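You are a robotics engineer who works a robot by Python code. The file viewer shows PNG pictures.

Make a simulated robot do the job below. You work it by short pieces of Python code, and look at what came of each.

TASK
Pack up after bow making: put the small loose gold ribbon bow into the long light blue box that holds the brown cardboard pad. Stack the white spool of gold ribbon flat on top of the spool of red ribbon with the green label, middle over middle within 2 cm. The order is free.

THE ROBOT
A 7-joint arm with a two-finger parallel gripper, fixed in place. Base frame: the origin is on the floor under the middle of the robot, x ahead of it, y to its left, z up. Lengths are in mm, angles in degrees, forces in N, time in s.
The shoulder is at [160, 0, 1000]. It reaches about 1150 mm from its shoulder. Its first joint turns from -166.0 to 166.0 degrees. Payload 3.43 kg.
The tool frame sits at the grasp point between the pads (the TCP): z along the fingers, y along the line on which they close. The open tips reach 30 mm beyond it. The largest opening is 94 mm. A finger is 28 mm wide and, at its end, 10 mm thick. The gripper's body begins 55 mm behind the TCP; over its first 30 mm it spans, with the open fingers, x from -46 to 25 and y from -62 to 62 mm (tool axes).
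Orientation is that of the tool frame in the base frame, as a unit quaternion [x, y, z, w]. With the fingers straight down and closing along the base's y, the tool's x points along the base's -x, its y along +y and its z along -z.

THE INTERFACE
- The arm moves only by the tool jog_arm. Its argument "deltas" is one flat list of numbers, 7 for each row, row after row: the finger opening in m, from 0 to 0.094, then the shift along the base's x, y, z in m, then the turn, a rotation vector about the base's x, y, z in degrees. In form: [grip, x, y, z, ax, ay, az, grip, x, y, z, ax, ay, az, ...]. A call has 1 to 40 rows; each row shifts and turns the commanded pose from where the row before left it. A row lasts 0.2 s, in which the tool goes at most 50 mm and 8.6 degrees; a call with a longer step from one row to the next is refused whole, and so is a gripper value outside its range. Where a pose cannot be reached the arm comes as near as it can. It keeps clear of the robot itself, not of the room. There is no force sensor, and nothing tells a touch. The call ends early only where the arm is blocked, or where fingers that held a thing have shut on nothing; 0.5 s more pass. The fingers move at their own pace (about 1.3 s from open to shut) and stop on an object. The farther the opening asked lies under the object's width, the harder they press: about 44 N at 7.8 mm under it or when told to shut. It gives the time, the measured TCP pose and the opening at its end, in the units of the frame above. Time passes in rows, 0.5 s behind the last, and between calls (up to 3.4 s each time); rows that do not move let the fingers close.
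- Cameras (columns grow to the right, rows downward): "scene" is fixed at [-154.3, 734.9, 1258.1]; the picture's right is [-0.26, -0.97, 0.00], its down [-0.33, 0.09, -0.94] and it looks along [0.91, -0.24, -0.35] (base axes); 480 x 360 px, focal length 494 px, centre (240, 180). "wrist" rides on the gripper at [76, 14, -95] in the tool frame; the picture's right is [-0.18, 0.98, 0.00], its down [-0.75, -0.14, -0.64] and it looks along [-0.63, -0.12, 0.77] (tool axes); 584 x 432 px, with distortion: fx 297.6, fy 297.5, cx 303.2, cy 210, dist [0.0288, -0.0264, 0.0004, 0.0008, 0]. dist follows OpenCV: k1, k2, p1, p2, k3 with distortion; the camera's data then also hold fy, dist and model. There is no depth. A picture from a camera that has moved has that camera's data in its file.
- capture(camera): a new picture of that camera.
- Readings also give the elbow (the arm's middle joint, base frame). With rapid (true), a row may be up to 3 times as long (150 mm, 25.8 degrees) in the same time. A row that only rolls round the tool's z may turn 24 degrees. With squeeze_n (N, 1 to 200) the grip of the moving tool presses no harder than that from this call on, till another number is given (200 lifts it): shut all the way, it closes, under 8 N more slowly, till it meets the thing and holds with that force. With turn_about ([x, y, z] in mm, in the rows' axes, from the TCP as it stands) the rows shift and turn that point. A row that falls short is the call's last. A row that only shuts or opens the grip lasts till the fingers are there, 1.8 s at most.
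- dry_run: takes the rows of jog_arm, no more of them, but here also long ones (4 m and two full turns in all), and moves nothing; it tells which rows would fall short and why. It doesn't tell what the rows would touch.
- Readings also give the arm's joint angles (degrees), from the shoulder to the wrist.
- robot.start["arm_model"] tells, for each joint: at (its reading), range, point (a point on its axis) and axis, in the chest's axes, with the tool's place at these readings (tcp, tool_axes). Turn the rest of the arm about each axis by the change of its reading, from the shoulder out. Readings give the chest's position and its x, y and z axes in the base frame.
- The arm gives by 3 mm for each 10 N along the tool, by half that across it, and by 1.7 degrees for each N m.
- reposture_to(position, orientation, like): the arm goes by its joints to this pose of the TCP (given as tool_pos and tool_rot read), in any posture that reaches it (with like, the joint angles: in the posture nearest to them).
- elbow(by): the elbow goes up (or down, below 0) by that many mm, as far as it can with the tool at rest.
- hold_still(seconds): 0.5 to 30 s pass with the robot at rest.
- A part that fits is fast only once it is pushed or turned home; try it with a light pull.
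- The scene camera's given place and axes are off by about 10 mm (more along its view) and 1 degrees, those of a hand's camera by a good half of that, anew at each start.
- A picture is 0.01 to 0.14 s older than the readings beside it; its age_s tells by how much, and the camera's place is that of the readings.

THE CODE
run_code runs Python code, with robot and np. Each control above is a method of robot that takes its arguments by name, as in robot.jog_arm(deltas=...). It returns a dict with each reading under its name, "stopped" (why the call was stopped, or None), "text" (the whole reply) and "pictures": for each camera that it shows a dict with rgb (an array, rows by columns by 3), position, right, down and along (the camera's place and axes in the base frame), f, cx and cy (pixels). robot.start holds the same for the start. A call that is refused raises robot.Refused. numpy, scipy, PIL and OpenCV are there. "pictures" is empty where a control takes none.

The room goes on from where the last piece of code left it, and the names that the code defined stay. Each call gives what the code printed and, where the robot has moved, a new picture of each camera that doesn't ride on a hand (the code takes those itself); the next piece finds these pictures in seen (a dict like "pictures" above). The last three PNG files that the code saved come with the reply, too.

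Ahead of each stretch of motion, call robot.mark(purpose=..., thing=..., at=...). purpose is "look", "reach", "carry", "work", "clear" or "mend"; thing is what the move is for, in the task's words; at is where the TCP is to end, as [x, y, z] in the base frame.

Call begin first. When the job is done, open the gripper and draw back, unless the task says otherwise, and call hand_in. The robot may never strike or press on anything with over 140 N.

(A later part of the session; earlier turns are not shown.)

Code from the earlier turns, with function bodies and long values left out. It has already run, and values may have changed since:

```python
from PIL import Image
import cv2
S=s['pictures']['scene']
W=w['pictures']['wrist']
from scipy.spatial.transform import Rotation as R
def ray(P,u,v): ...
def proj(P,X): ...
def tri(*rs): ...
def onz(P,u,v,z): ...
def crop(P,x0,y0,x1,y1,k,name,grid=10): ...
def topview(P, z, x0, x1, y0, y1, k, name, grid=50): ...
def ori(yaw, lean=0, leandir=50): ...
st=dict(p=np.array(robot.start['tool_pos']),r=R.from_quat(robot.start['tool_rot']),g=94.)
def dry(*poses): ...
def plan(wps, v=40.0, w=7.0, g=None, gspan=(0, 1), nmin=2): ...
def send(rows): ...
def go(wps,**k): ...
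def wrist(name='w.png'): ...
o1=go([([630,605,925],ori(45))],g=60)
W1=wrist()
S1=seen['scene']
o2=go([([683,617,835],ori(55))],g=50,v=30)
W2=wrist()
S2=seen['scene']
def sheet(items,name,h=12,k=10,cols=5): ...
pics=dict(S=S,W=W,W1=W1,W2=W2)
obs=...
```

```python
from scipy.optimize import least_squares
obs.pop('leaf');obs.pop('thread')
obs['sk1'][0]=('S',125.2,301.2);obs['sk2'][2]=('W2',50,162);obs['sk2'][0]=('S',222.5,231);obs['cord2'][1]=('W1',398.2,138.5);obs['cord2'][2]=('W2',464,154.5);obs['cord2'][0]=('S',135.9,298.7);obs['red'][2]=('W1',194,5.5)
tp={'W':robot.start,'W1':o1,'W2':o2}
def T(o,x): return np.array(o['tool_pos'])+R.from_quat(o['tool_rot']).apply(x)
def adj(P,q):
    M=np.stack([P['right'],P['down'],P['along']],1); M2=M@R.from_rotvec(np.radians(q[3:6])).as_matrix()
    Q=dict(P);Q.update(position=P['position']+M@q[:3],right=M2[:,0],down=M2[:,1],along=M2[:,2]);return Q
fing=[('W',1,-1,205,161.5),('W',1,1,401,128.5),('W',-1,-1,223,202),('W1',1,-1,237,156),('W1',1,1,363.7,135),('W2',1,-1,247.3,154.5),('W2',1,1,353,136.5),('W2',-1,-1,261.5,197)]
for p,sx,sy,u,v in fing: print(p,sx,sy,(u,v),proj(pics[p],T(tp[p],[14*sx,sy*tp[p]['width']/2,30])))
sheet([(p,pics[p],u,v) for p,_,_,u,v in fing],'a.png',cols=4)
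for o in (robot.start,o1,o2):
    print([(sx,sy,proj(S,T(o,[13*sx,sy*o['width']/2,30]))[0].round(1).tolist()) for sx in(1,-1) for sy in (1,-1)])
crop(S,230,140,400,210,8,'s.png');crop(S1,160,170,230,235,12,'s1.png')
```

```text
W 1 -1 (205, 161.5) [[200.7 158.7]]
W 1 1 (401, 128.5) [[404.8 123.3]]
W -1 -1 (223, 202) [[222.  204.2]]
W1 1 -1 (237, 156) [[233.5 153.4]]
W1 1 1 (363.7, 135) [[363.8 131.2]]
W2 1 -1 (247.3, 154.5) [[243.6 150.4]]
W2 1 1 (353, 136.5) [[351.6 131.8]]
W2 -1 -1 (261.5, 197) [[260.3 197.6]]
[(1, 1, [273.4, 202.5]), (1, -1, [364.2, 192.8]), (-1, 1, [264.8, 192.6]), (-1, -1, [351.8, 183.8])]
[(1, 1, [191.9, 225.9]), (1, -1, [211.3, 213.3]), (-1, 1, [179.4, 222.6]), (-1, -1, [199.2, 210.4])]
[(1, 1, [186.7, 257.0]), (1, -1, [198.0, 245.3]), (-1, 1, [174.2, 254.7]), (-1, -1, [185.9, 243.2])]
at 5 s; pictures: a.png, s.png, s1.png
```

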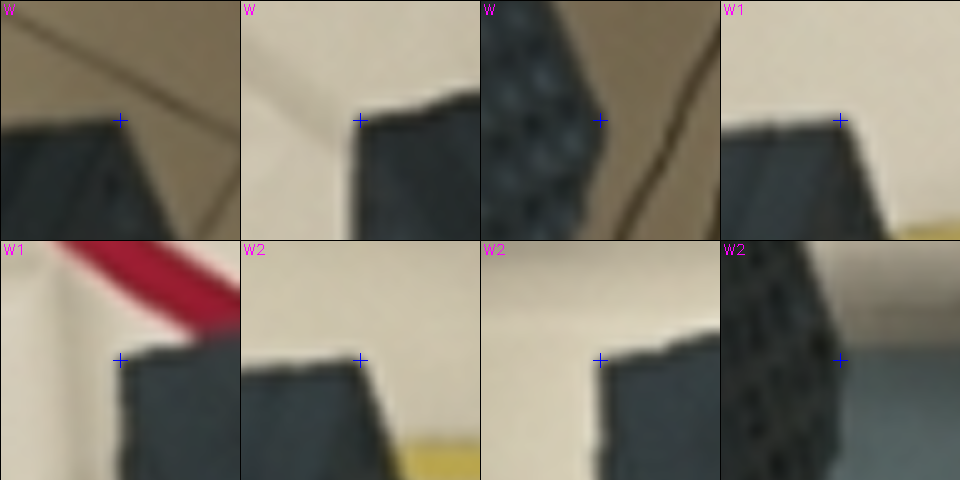

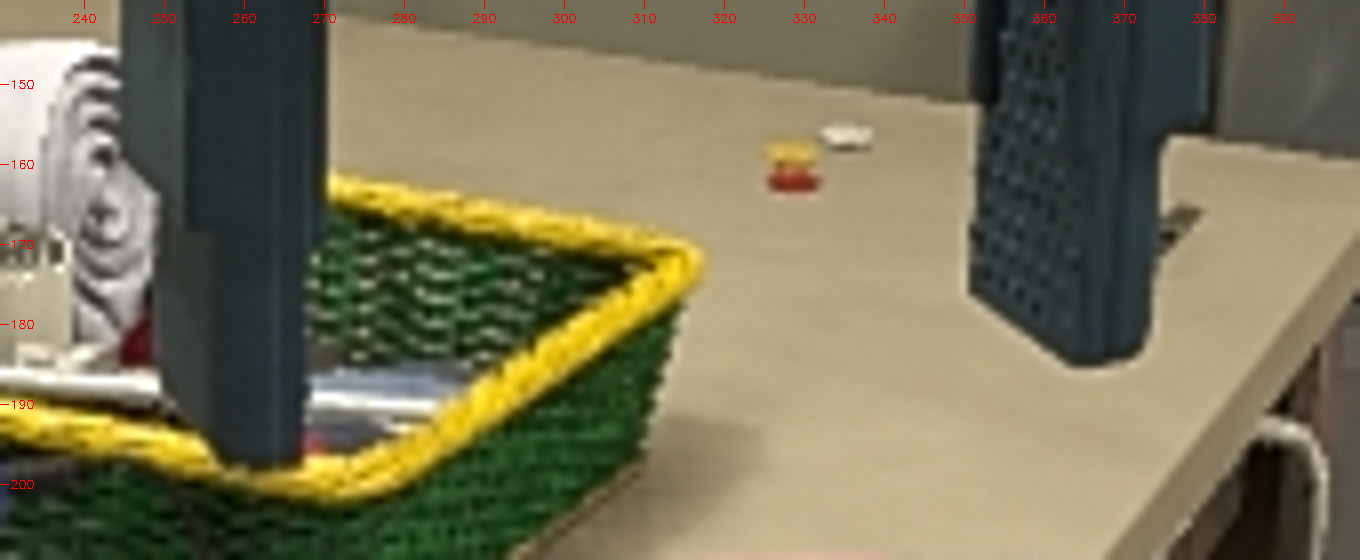

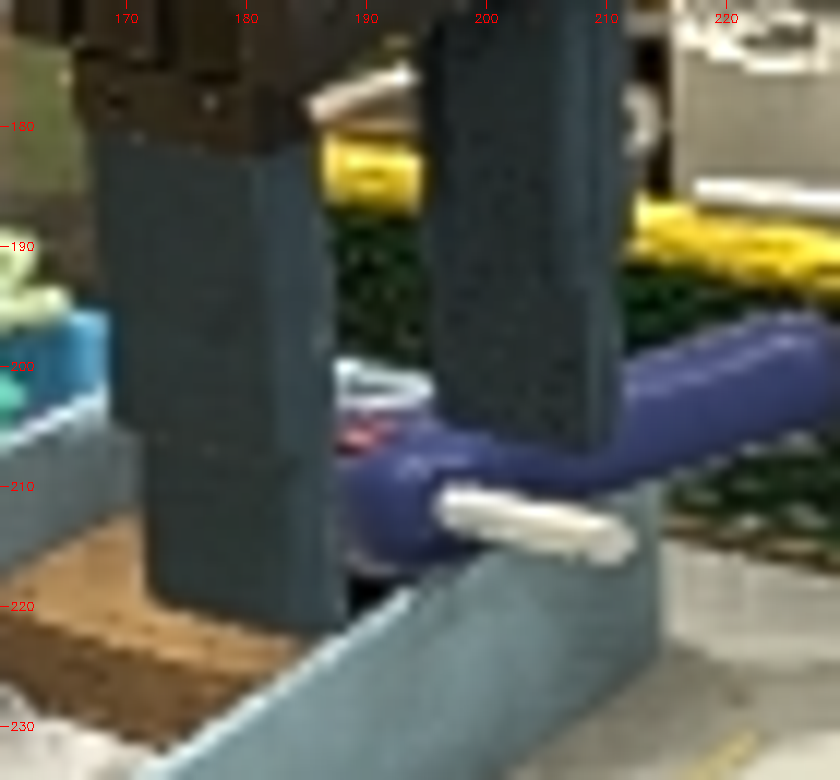

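```python
fing=[('W','W',1,-1,205.2,161.6),('W','W',1,1,400.8,128.3),('W','W',-1,-1,223.5,202.5),('W1','W1',1,-1,237.5,156),('W1','W1',1,1,363.5,135),('W2','W2',1,-1,247.5,154.4),('W2','W2',1,1,352.9,136.5),('W2','W2',-1,-1,262,197),
('S','W',1,1,267,198),('S','W',1,-1,362.5,185.3),('S','W',-1,-1,350.7,176),('S','W1',1,-1,207.5,207.2),('S','W1',-1,-1,196,204.7),('S','W1',1,1,188.5,220.5),('S','W2',1,1,183.4,253),('S','W2',1,-1,194.3,240.3)]
flat=['cord','cord2','sk1','sk2']
def BA():
    names=list(obs); wn=[p for p in pics if p[0]=='W']
    X0=np.array([tri(*[ray(pics[p],u,v) for p,u,v in obs[n]])[0] for n in names])
    def cams(x):
        return {p:(adj(pics[p],x[:6]) if p[0]=='S' else adj(adj(pics[p],x[6:12]),x[15+6*wn.index(p):21+6*wn.index(p)])) for p in pics}
    k=15+6*len(wn)
    def res(x):
        C=cams(x); X=x[k:].reshape(-1,3); r=[x[:6]/[10,10,15,1,1,1],x[6:12]/[5,5,7,.6,.6,.6],[(x[12]-12.5)/1.5,x[13]/.7],x[15:k]/np.tile([.6,.6,.6,.15,.15,.15],len(wn))]
        for n,Xi in zip(names,X):
            for p,u,v in obs[n]: r.append((proj(C[p],Xi)[0]-[u,v])/.6)
            if n in flat: r.append([(Xi[2]-x[14]-.5)/.5])
        for p,t,sx,sy,u,v in fing:
            r.append((proj(C[p],T(tp[t],[x[12]*sx,sy*(tp[t]['width']/2+x[13]),30]))[0]-[u,v])/1.)
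        return np.concatenate(r)
    s=least_squares(res,np.r_[np.zeros(12),12.5,0,753,np.zeros(6*len(wn)),X0.ravel()],loss='soft_l1')
    sd=np.sqrt(np.diag(np.linalg.inv(s.jac.T@s.jac)))
    print('cost',s.cost,len(s.fun));print(s.x[:15].round(2).tolist());print(sd[:15].round(2).tolist())
    X=dict(zip(names,s.x[k:].reshape(-1,3)))
    for n,e in zip(names,sd[k:].reshape(-1,3)): print(n,X[n],e)
    return s.x,cams(s.x),X
xs,C,X=BA()
```

```text
cost 8.267131462899277 130
[7.86, -2.52, 19.46, -0.97, -0.15, 1.03, -0.85, 1.19, -6.38, 0.29, 0.13, -0.1, 13.1, 0.49, 749.58]
[2.36, 1.81, 4.84, 0.17, 0.19, 0.27, 0.63, 0.69, 1.52, 0.18, 0.19, 0.24, 0.29, 0.38, 1.28]
red [622.2 510.3 784.9] [1.  0.9 1.8]
bow [687.  620.  752.1] [0.9 0.8 1.7]
cord [597.  610.4 750.1] [0.8 0.7 1.3]
cord2 [620.2 712.9 750. ] [0.8 1.  1.3]
boxtop [691.3 691.2 797.1] [1.3 1.  1.7]
sk1 [617.7 731.4 750.1] [0.8 1.1 1.3]
sk2 [828.6 506.8 750.1] [2.  1.2 1.4]
glue [728.8 552.2 841.7] [2.6 0.7 2.5]
btn [831.8 576.8 818.8] [6.3 1.  3.6]
lred [673.  700.  756.6] [1.2 1.  1.8]
at 5 s; pictures: none, as the robot has not moved
```

```python
def foot(name,c,yaw,g,x1,y1,k,col=(255,0,0),th=10):
    a=np.array(Image.open(name))
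    for s in (1,-1):
        q=ori(yaw).apply([[14,s*g/2,0],[14,s*(g/2+th),0],[-14,s*(g/2+th),0],[-14,s*g/2,0]])[:,:2]+c
        cv2.polylines(a,[np.c_[(y1-q[:,1])*k,(x1-q[:,0])*k].astype(np.int32)],True,col,1)
    Image.fromarray(a).save(name)
topview(C['W2'],752,640,740,570,670,8,'t.png',grid=10);foot('t.png',[685.5,618],60,48,740,670,8)
topview(C['W1'],752,640,740,570,670,8,'t1.png',grid=10)
topview(C['S'],752,640,740,570,670,8,'t2.png',grid=10)
```

```text
at 5 s; pictures: t.png, t1.png, t2.png
```

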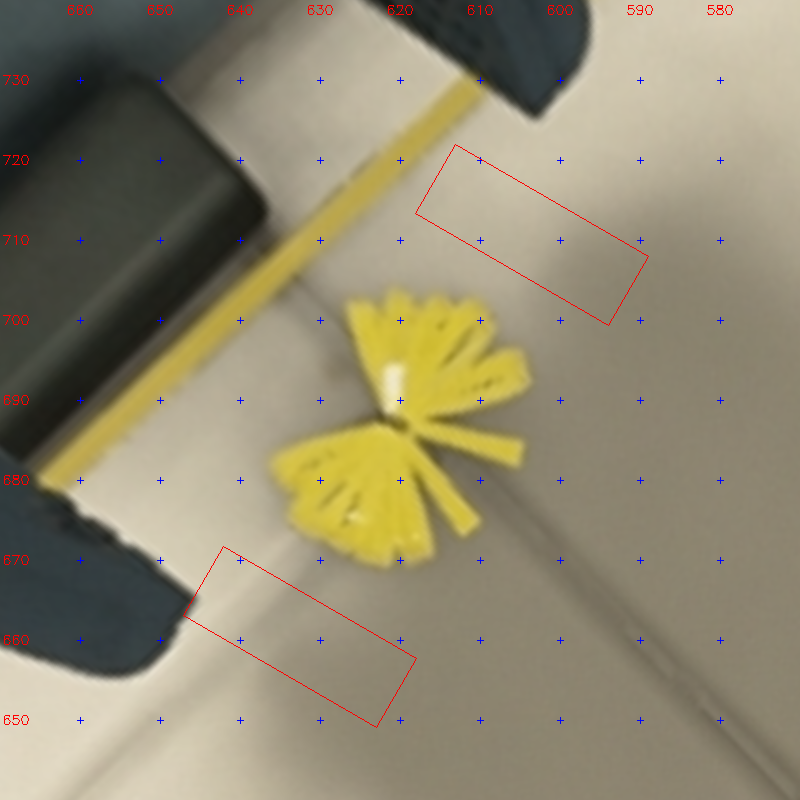

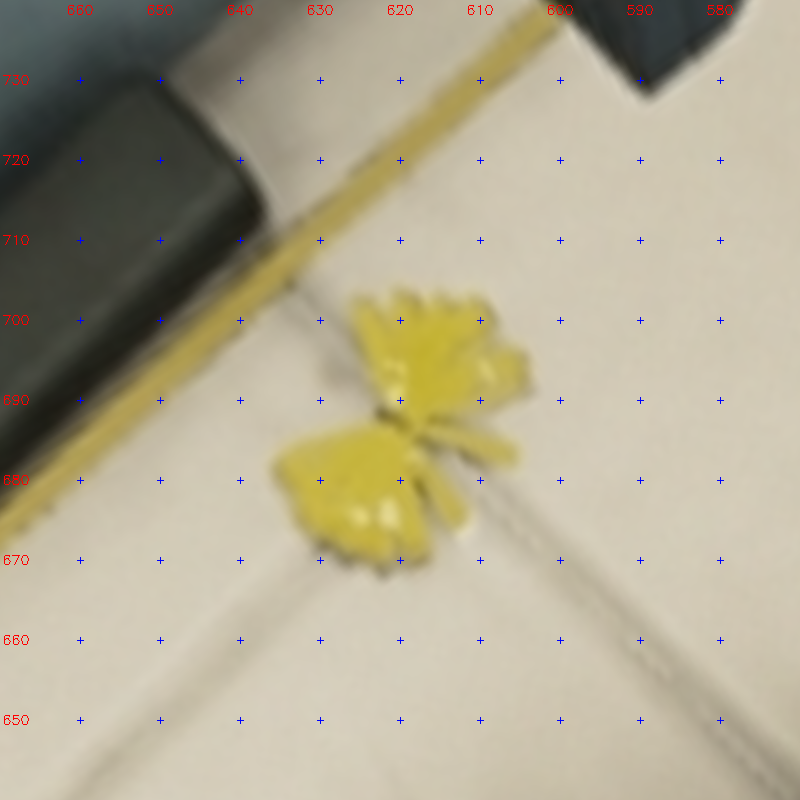

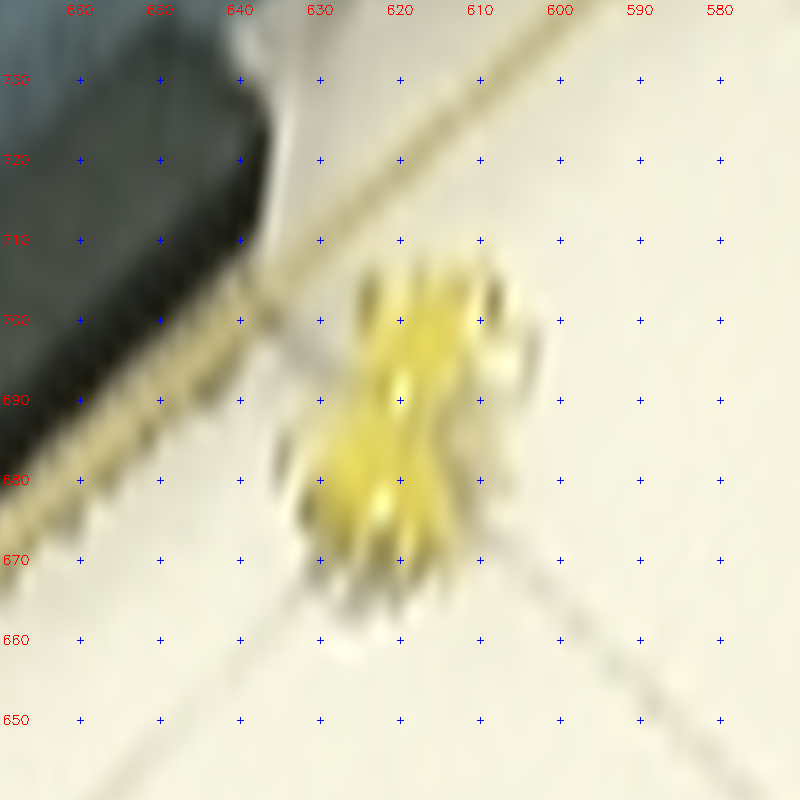

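```python
st['p']=np.array(o2['tool_pos'])
robot.mark(purpose='reach',thing='small loose gold ribbon bow',at=[686,619,780.5])
o3=go([([686,619,780.5],ori(60))],g=46,v=18,gspan=(0,.2))
W3=wrist(); S3=robot.capture(camera='scene')['pictures']['scene']
crop(S3,150,220,220,300,12,'s.png');crop(W3,220,110,400,240,6,'w1.png')
```

```text
stopped None pos [685.5, 621.1, 781.0] rot [-0.498, 0.867, 0.0, 0.001] w 45.9 j [-45.9, 57.7, 6.9, 71.6, -7.5, 51.2, -5.3] t 6.9
err [-0.5  2.1  0.5] [ 0.1 -0.1 -0.3]
at 7 s; pictures: scene, w.png, s.png, w1.png
```

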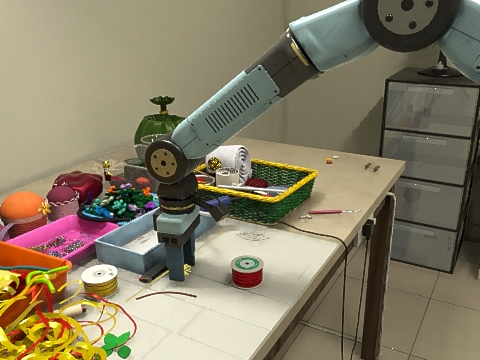

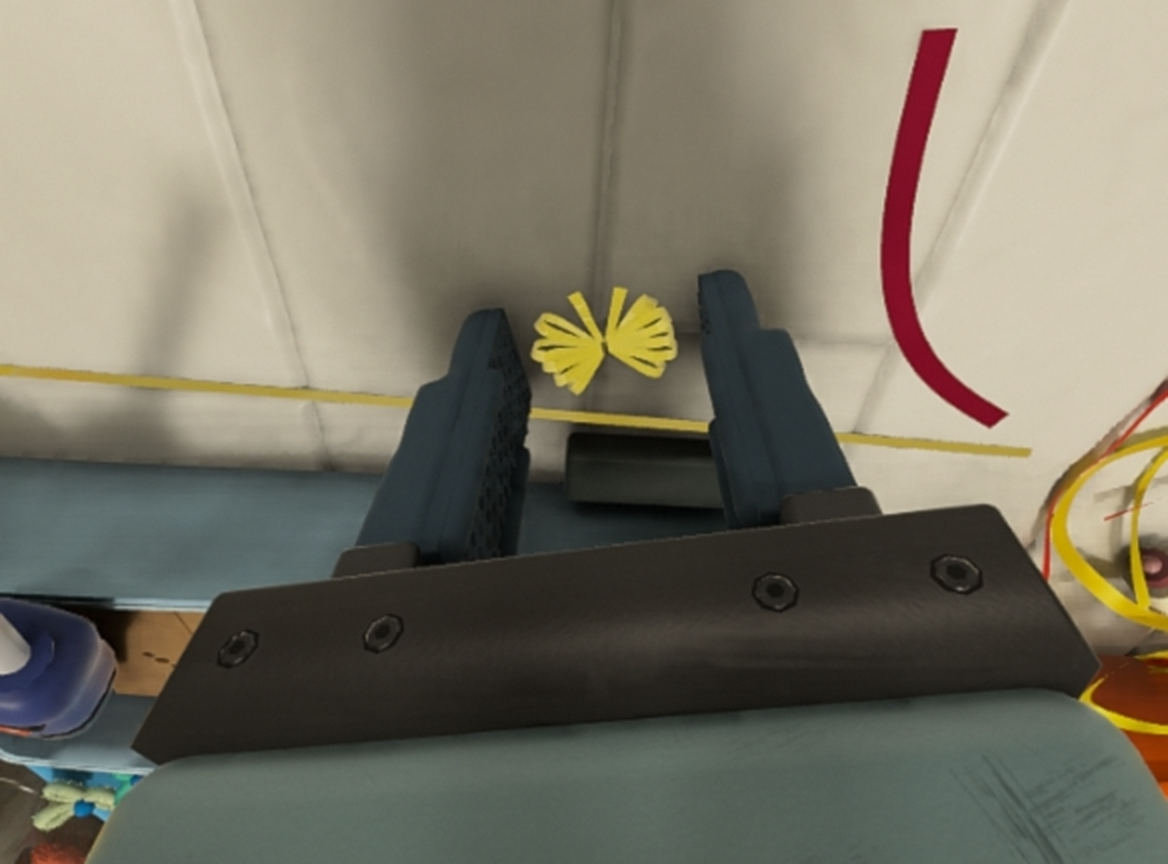

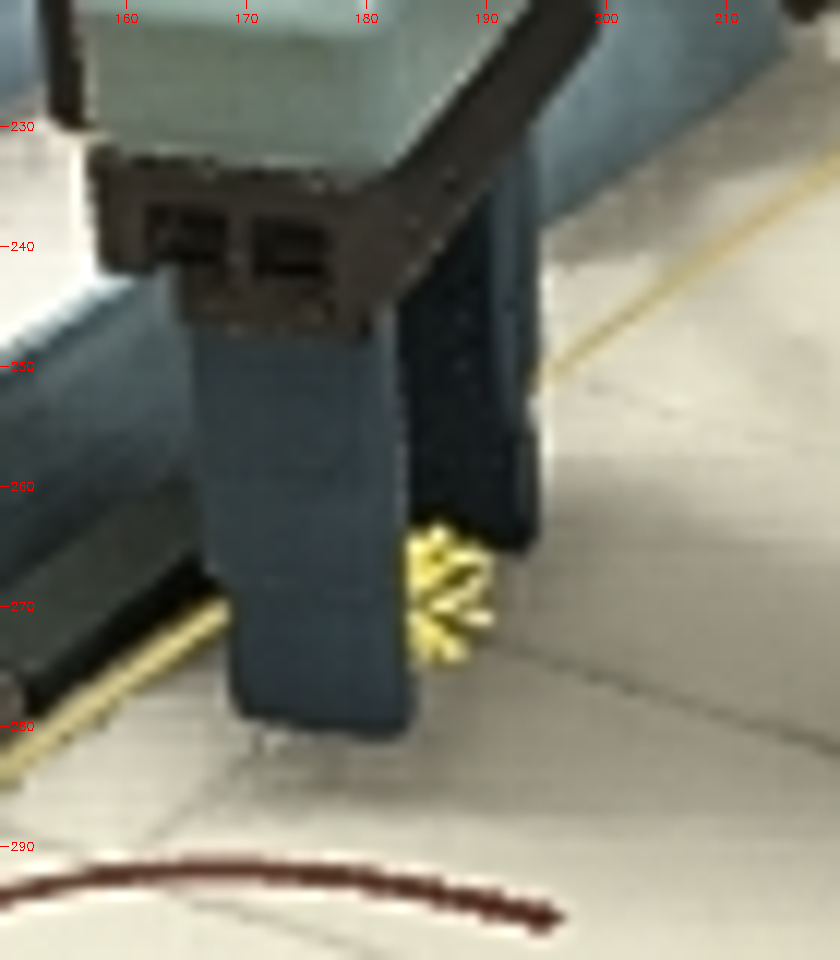

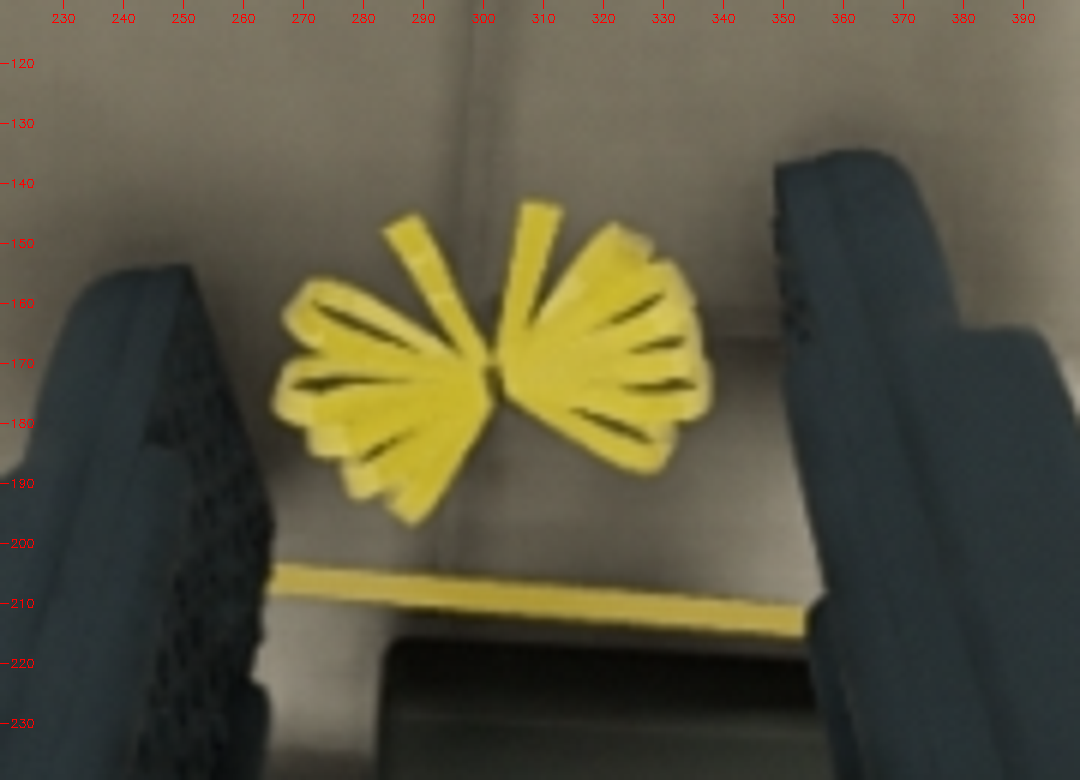

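```python
pics['W3']=W3;tp['W3']=o3
obs['bow'].append(('W3',301.6,172.7));obs['cord'].append(('W3',469.8,14.2));obs['cord2'].append(('W3',499.8,210.3));obs['sk1'].append(('W3',515,226.2))
obs['tail1']=[('W1',283.8,127),('W2',307,110.2),('W3',309.8,143.2)]
obs['tail2']=[('W1',273.7,130.3),('W2',290,114),('W3',286.2,146.5)]
obs['loop']=[('W1',280.5,156),('W2',294.5,154.4),('W3',288.5,197)]
fing+=[('S','W3',1,-1,192.5,265.5),('S','W3',1,1,183.8,279.3)]
xs,C,X=BA()
import inspect
print(robot.jog_arm.__doc__)
```

```text
cost 10.988266080398207 166
[7.69, -2.45, 19.32, -0.96, -0.13, 1.05, -1.09, 1.3, -6.7, 0.31, 0.13, -0.04, 13.11, 0.55, 749.81]
[2.25, 1.72, 4.47, 0.16, 0.18, 0.26, 0.58, 0.59, 1.39, 0.17, 0.18, 0.24, 0.29, 0.36, 1.13]
red [622.  510.3 785.1] [1.  0.9 1.7]
bow [686.6 620.  752.8] [0.8 0.7 1.5]
cord [596.8 610.4 750.3] [0.7 0.6 1.1]
cord2 [620.1 713.  750.3] [0.7 0.9 1.2]
boxtop [691.1 691.1 797.4] [1.2 0.9 1.6]
sk1 [617.6 731.4 750.3] [0.7 1.  1.2]
sk2 [828.2 506.8 750.3] [1.9 1.1 1.2]
glue [728.6 552.1 841.9] [2.5 0.7 2.4]
btn [831.3 576.7 819.1] [6.3 1.  3.6]
lred [672.9 699.9 756.9] [1.2 1.  1.7]
tail1 [674.5 612.  748.8] [1.1 1.1 3.1]
tail2 [684.2 605.9 748.3] [1.4 1.2 3.8]
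loop [699.7 624.7 757.3] [1.4 1.2 2.7]
None
at 7 s; pictures: none, as the robot has not moved
```

```python
robot.mark(purpose='reach',thing='small loose gold ribbon bow',at=[686,620,781])
o4=robot.jog_arm(deltas=[0,0,0,0,0,0,0],squeeze_n=6); print(o4['text']); st['g']=0.
W4=wrist()
print(onz(C['S'],94.5,240,797),onz(C['S'],176.5,198,797),onz(C['S'],157,226,752),onz(C['S'],98.8,273,785))
```

```text
clock: 8.5
tool_pos: [686.8, 621.1, 780.5]
tool_rot: [-0.499, 0.867, 0.0, 0.0]
width: 32.0
joint angles: [-45.9, 57.7, 6.9, 71.5, -7.6, 51.2, -5.5]
elbow: [464.0, 323.3, 1228.5]
joints allow a turn about the tool's z of: [210.0, -190.0]
chest position: [160.7, 0.2, 997.9]
chest axes: [[1.0, 0.0002, -0.0006], [-0.0002, 1.0, 0.0], [0.0006, 0.0, 1.0]]
[775.2 777.3 797. ] [935.4 590.9 797. ] [892.8 644.9 752. ] [666.9 771.4 785. ]
at 8 s; pictures: scene, w.png
```

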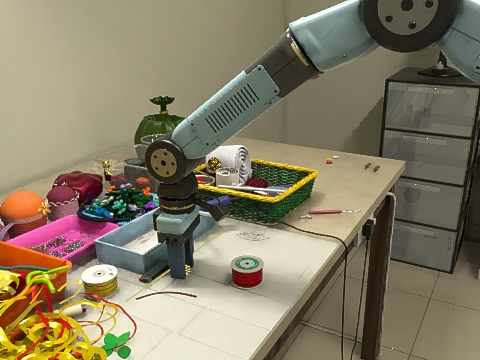

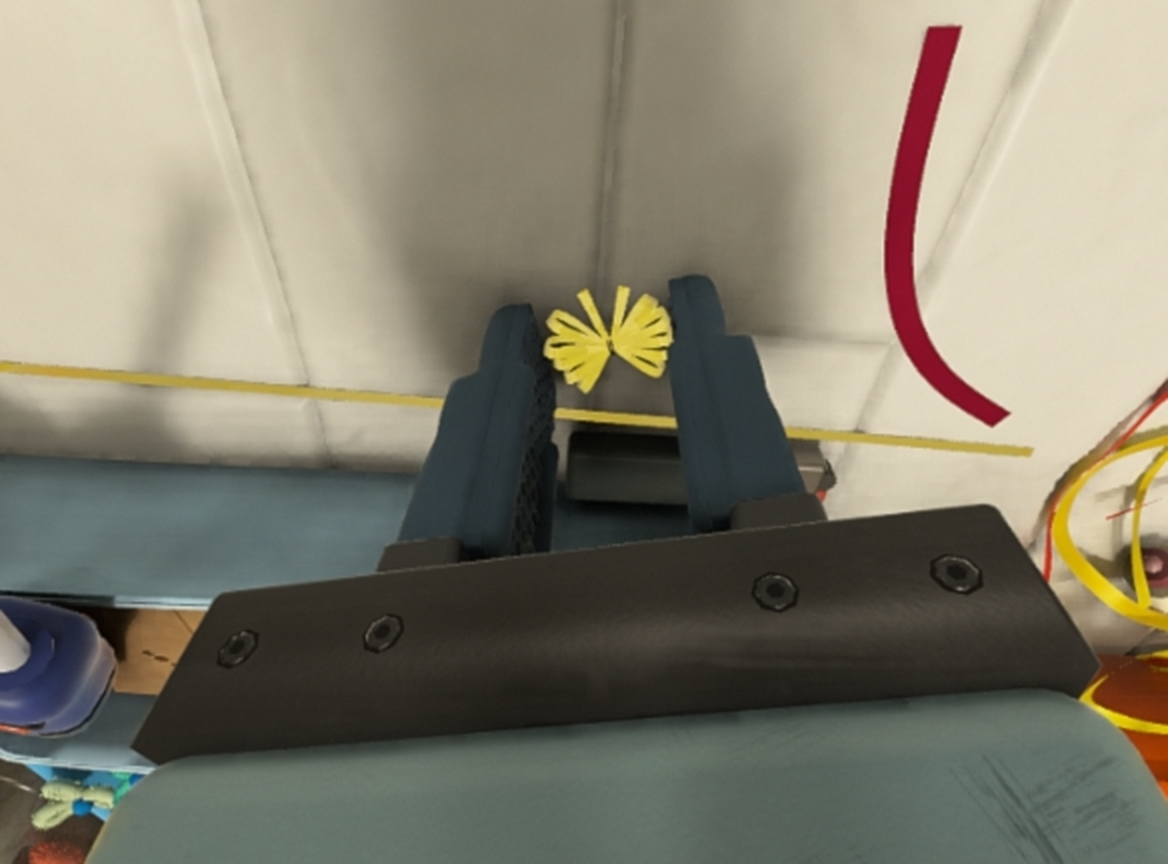

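```python
robot.mark(purpose='carry',thing='small loose gold ribbon bow',at=[768,684,785])
o5=go([([688,621,835],ori(58)),([720,646,858],ori(54)),([766,682,845],ori(50))],v=22)
W5=wrist()
```

```text
stopped None pos [766.1, 682.3, 841.9] rot [-0.422, 0.906, 0.003, 0.0] w 25.4 j [-46.6, 68.4, 5.5, 39.6, -5.2, 72.1, 0.3] t 11.0
err [ 0.1  0.3 -3.1] [ 0.3  0.1 -0. ]
at 11 s; pictures: scene, w.png
```

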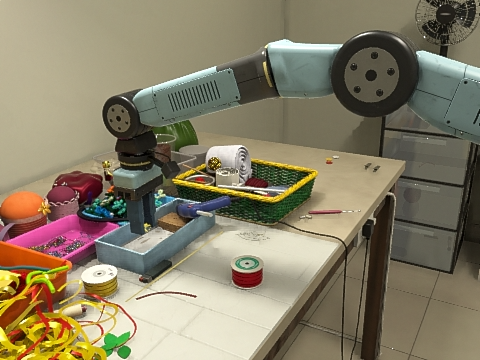

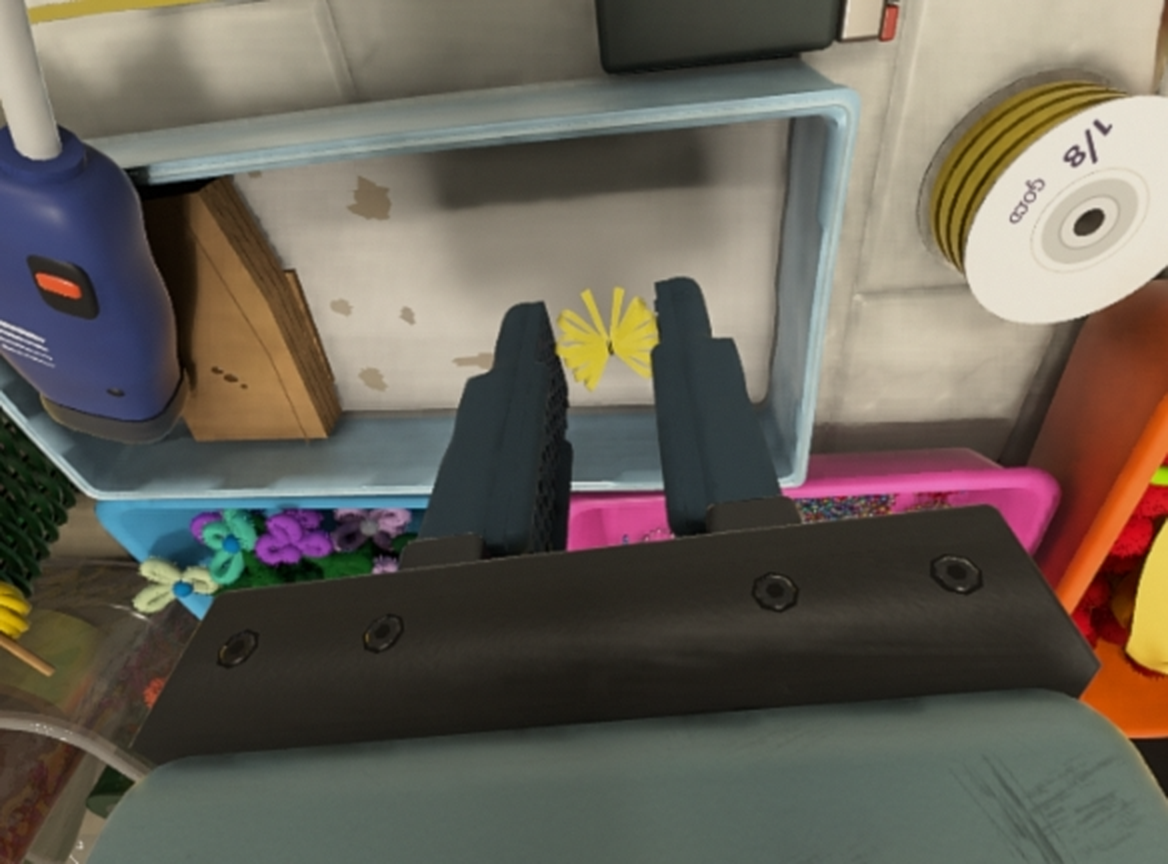

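```python
W5b=wrist()
pics['W5']=W5;tp['W5']=o5
obs['gold']=[('S',98.6,273),('W5',544.3,110.5)]
obs['btn'].append(('W5',29.3,142.5));obs['lred'].append(('W5',444.3,11));obs['boxtop'].append(('W5',425,48))
obs['stain']=[('S',141,237.5),('W1',262,256.3),('W5',186.5,189)]
for n in ['gold','stain']: print(n,tri(*[ray(adj(pics[p],xs[6:12]) if p[0]=='W' else C['S'],u,v) for p,u,v in obs[n]]))
obs.pop('stain')
xs,C,X=BA()
topview(C['W5'],752,600,920,540,900,3,'t.png',grid=20)
topview(C['W1'],752,600,920,540,900,3,'t1.png',grid=20)
```

```text
gold (array([669.2, 772. , 783.9]), [np.float64(0.26718102461247184), np.float64(0.2671810246124915)])
stain (array([853.9, 672.8, 753.5]), [np.float64(12.692875009831269), np.float64(14.823768474621746), np.float64(26.87992649507636)])
cost 12.96458222061877 182
[7.2, -2.23, 17.99, -0.93, -0.09, 1.04, -1.11, 1.24, -6.97, 0.31, 0.14, -0.06, 13.14, 0.62, 749.77]
[2.18, 1.71, 4.22, 0.15, 0.18, 0.25, 0.55, 0.56, 1.33, 0.16, 0.18, 0.23, 0.29, 0.35, 1.12]
red [622.  510.2 785.2] [0.9 0.8 1.7]
bow [686.7 620.  752.7] [0.8 0.7 1.5]
cord [596.7 610.3 750.3] [0.7 0.6 1.1]
cord2 [620.  713.1 750.2] [0.7 0.9 1.1]
boxtop [692.3 691.4 796.2] [0.8 0.8 1.4]
sk1 [617.5 731.6 750.3] [0.7 1.  1.1]
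sk2 [828.5 506.6 750.3] [1.8 1.1 1.2]
glue [728.6 552.  842. ] [2.5 0.7 2.4]
btn [828.9 576.4 820.7] [1.7 0.8 1.6]
lred [672.5 700.4 757.4] [0.9 0.8 1.4]
tail1 [674.5 612.  748.8] [1.1 1.1 3.1]
tail2 [684.3 605.9 748.3] [1.4 1.2 3.8]
loop [699.7 624.7 757.3] [1.4 1.2 2.7]
gold [668.7 771.9 783.8] [1.  1.1 1.4]
at 11 s; pictures: w.png, t.png, t1.png
```

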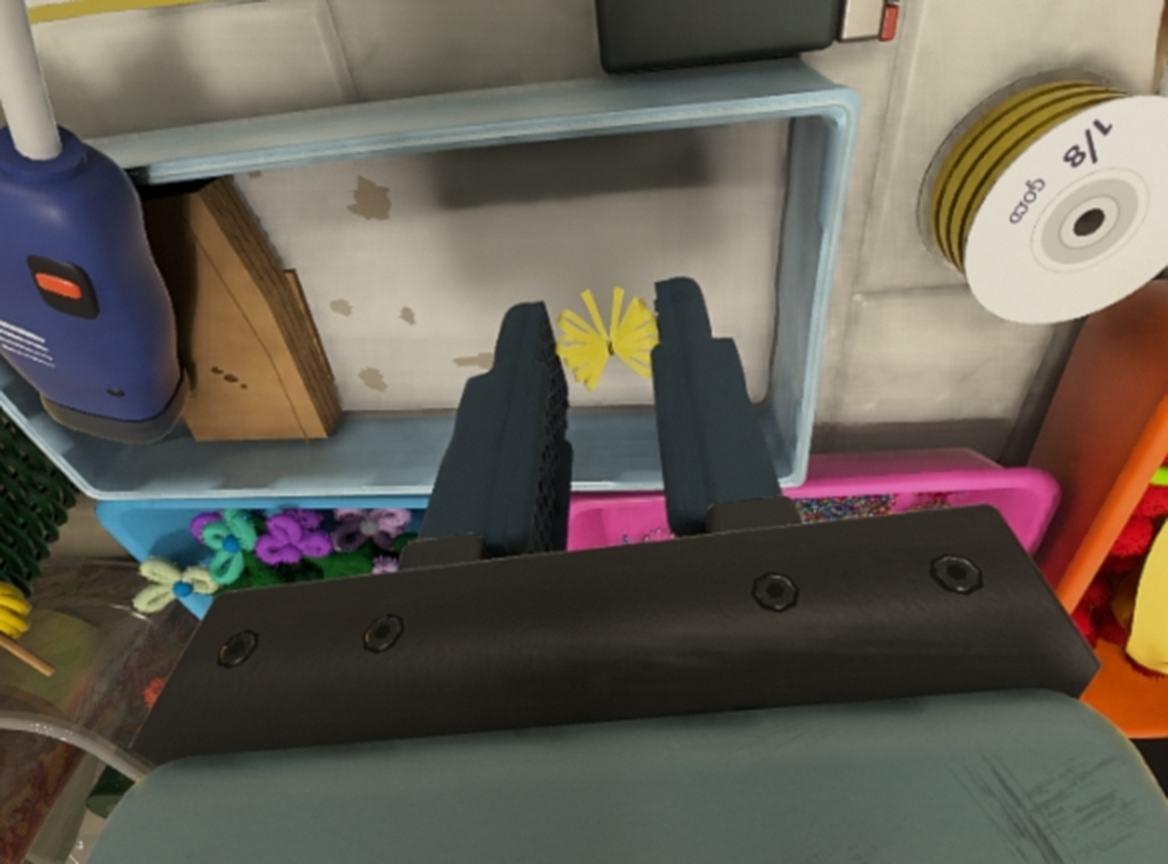

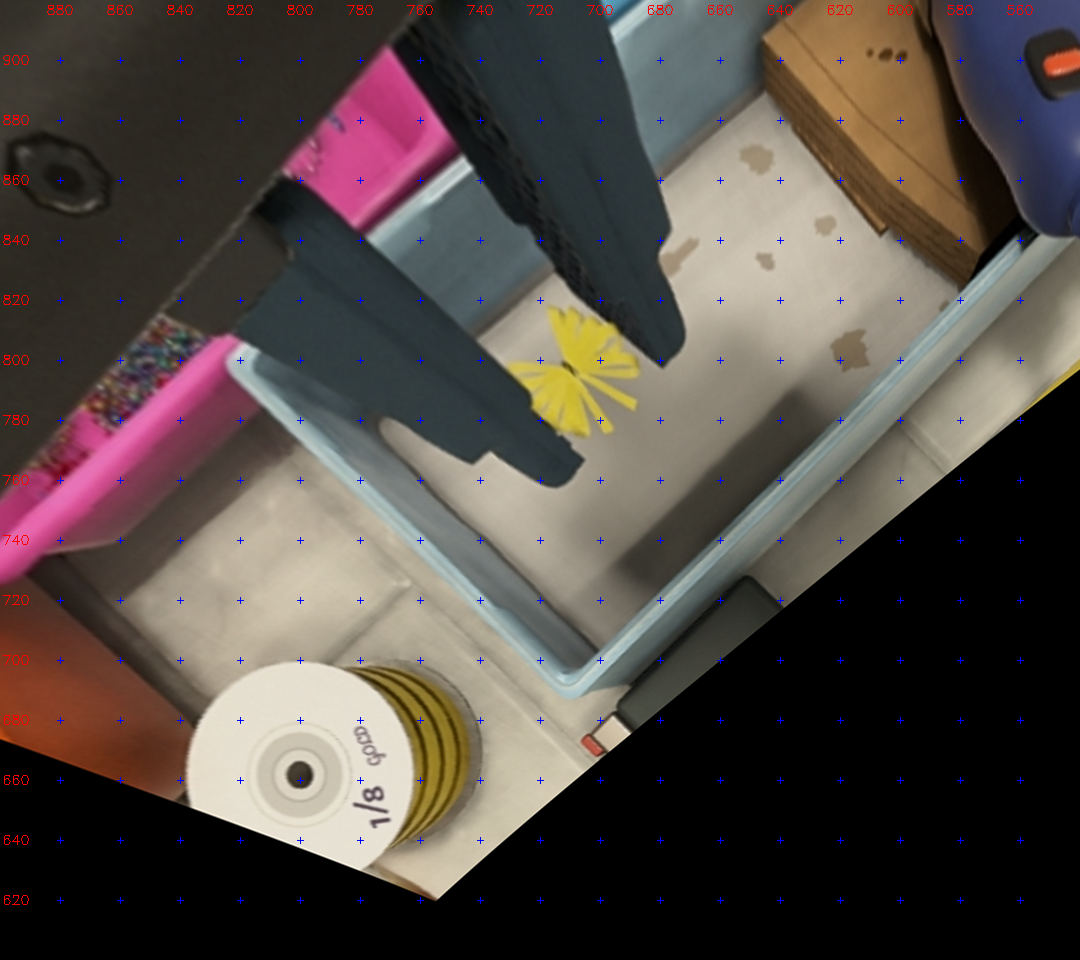

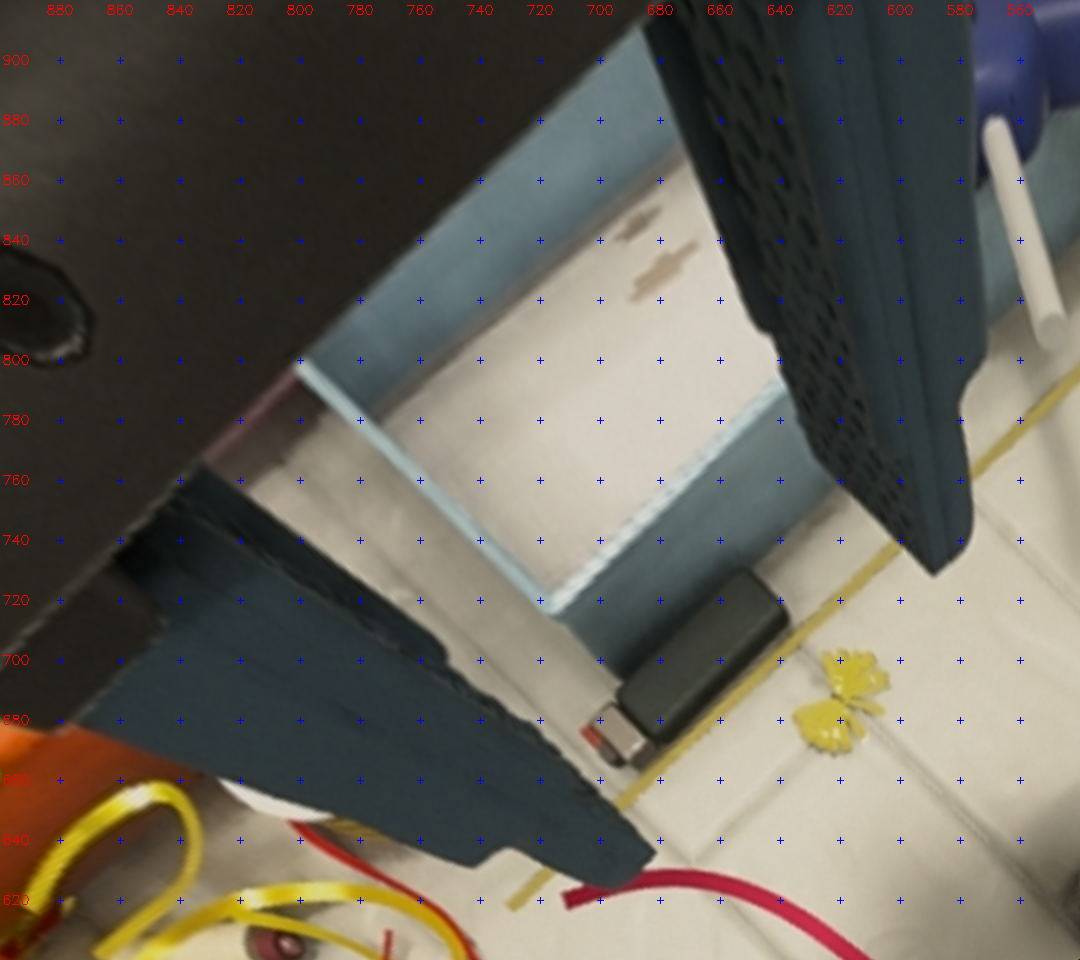

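```python
robot.mark(purpose='carry',thing='small loose gold ribbon bow',at=[768,684,784])
o6=go([([768,684,784.5],ori(50))],v=18)
W6=wrist('w0.png')
robot.mark(purpose='clear',thing='small loose gold ribbon bow',at=[768,684,784])
o7=send([[.046,0,0,0,0,0,0]]);st['g']=46.
W7=wrist()
```

```text
stopped None pos [768.7, 685.7, 782.6] rot [-0.422, 0.906, 0.003, 0.0] w 25.4 j [-46.7, 72.4, 5.4, 38.9, -5.3, 68.7, 0.3] t 12.7
err [ 0.7  1.7 -1.9] [ 0.3  0.1 -0. ]
stopped None pos [769.2, 685.9, 782.7] rot [-0.422, 0.906, 0.002, -0.001] w 45.2 j [-46.7, 72.6, 5.4, 38.6, -5.3, 68.9, 0.3] t 13.5
at 14 s; pictures: scene, w0.png, w.png
```

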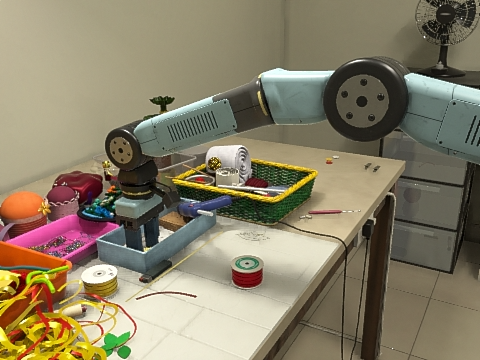

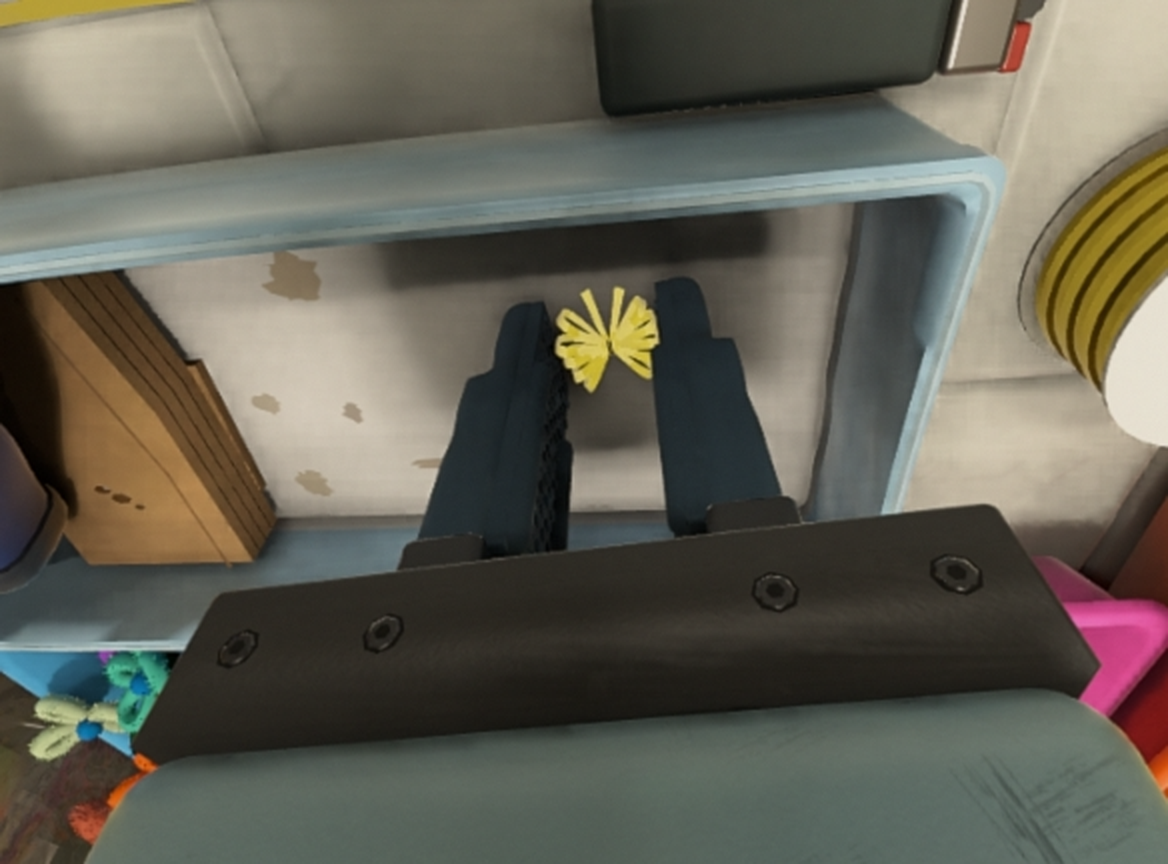

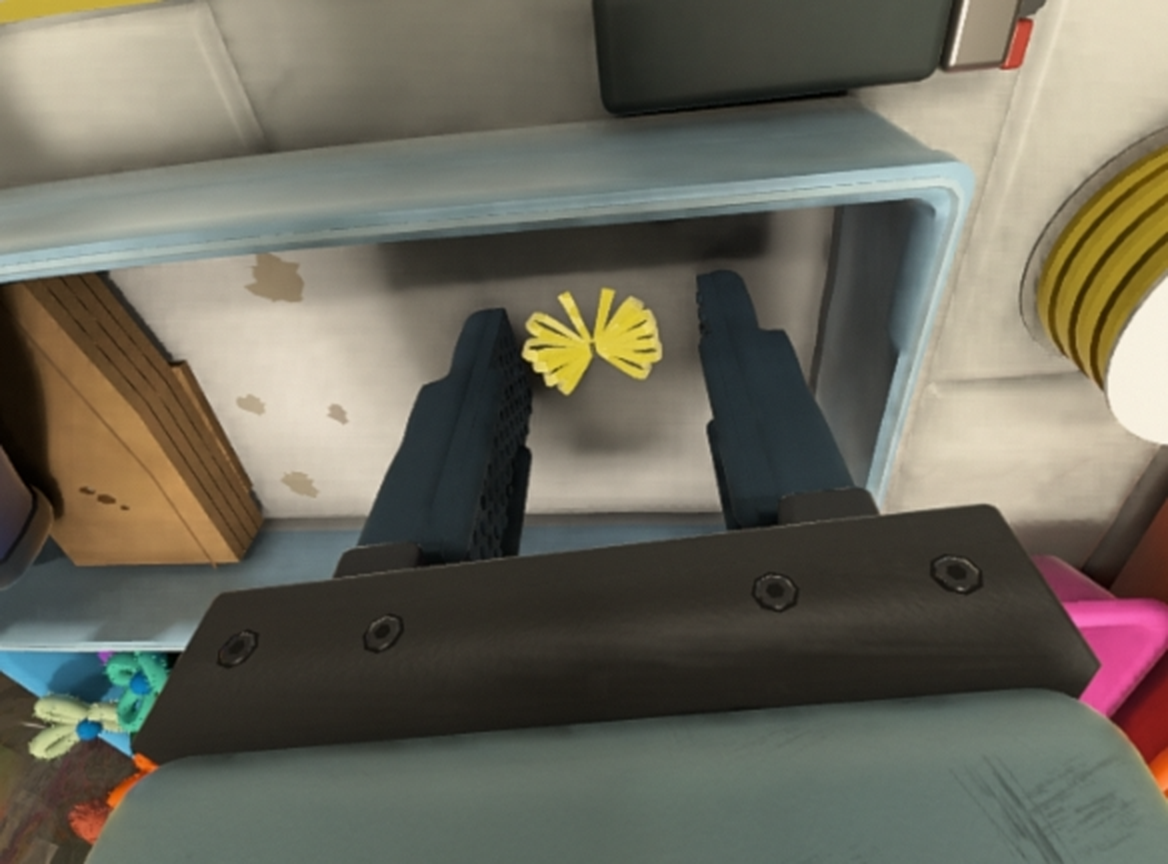

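```python
def multi(keys,z,x0,x1,y0,y1,k,name):
    ims=[]
    for p in keys:
        topview(C[p],z,x0,x1,y0,y1,k,'/tmp/_t.png',grid=20);ims.append(np.array(Image.open('/tmp/_t.png')))
    Image.fromarray(np.vstack([np.hstack(ims[i:i+2]) for i in range(0,len(ims),2)])).save(name)
multi(['S','W1','W2','W5'],825,580,780,720,940,3,'m.png')
crop(S,0,220,140,340,8,'s.png');crop(W1,400,110,584,330,5,'w1.png')
```

```text
at 14 s; pictures: m.png, s.png, w1.png
```

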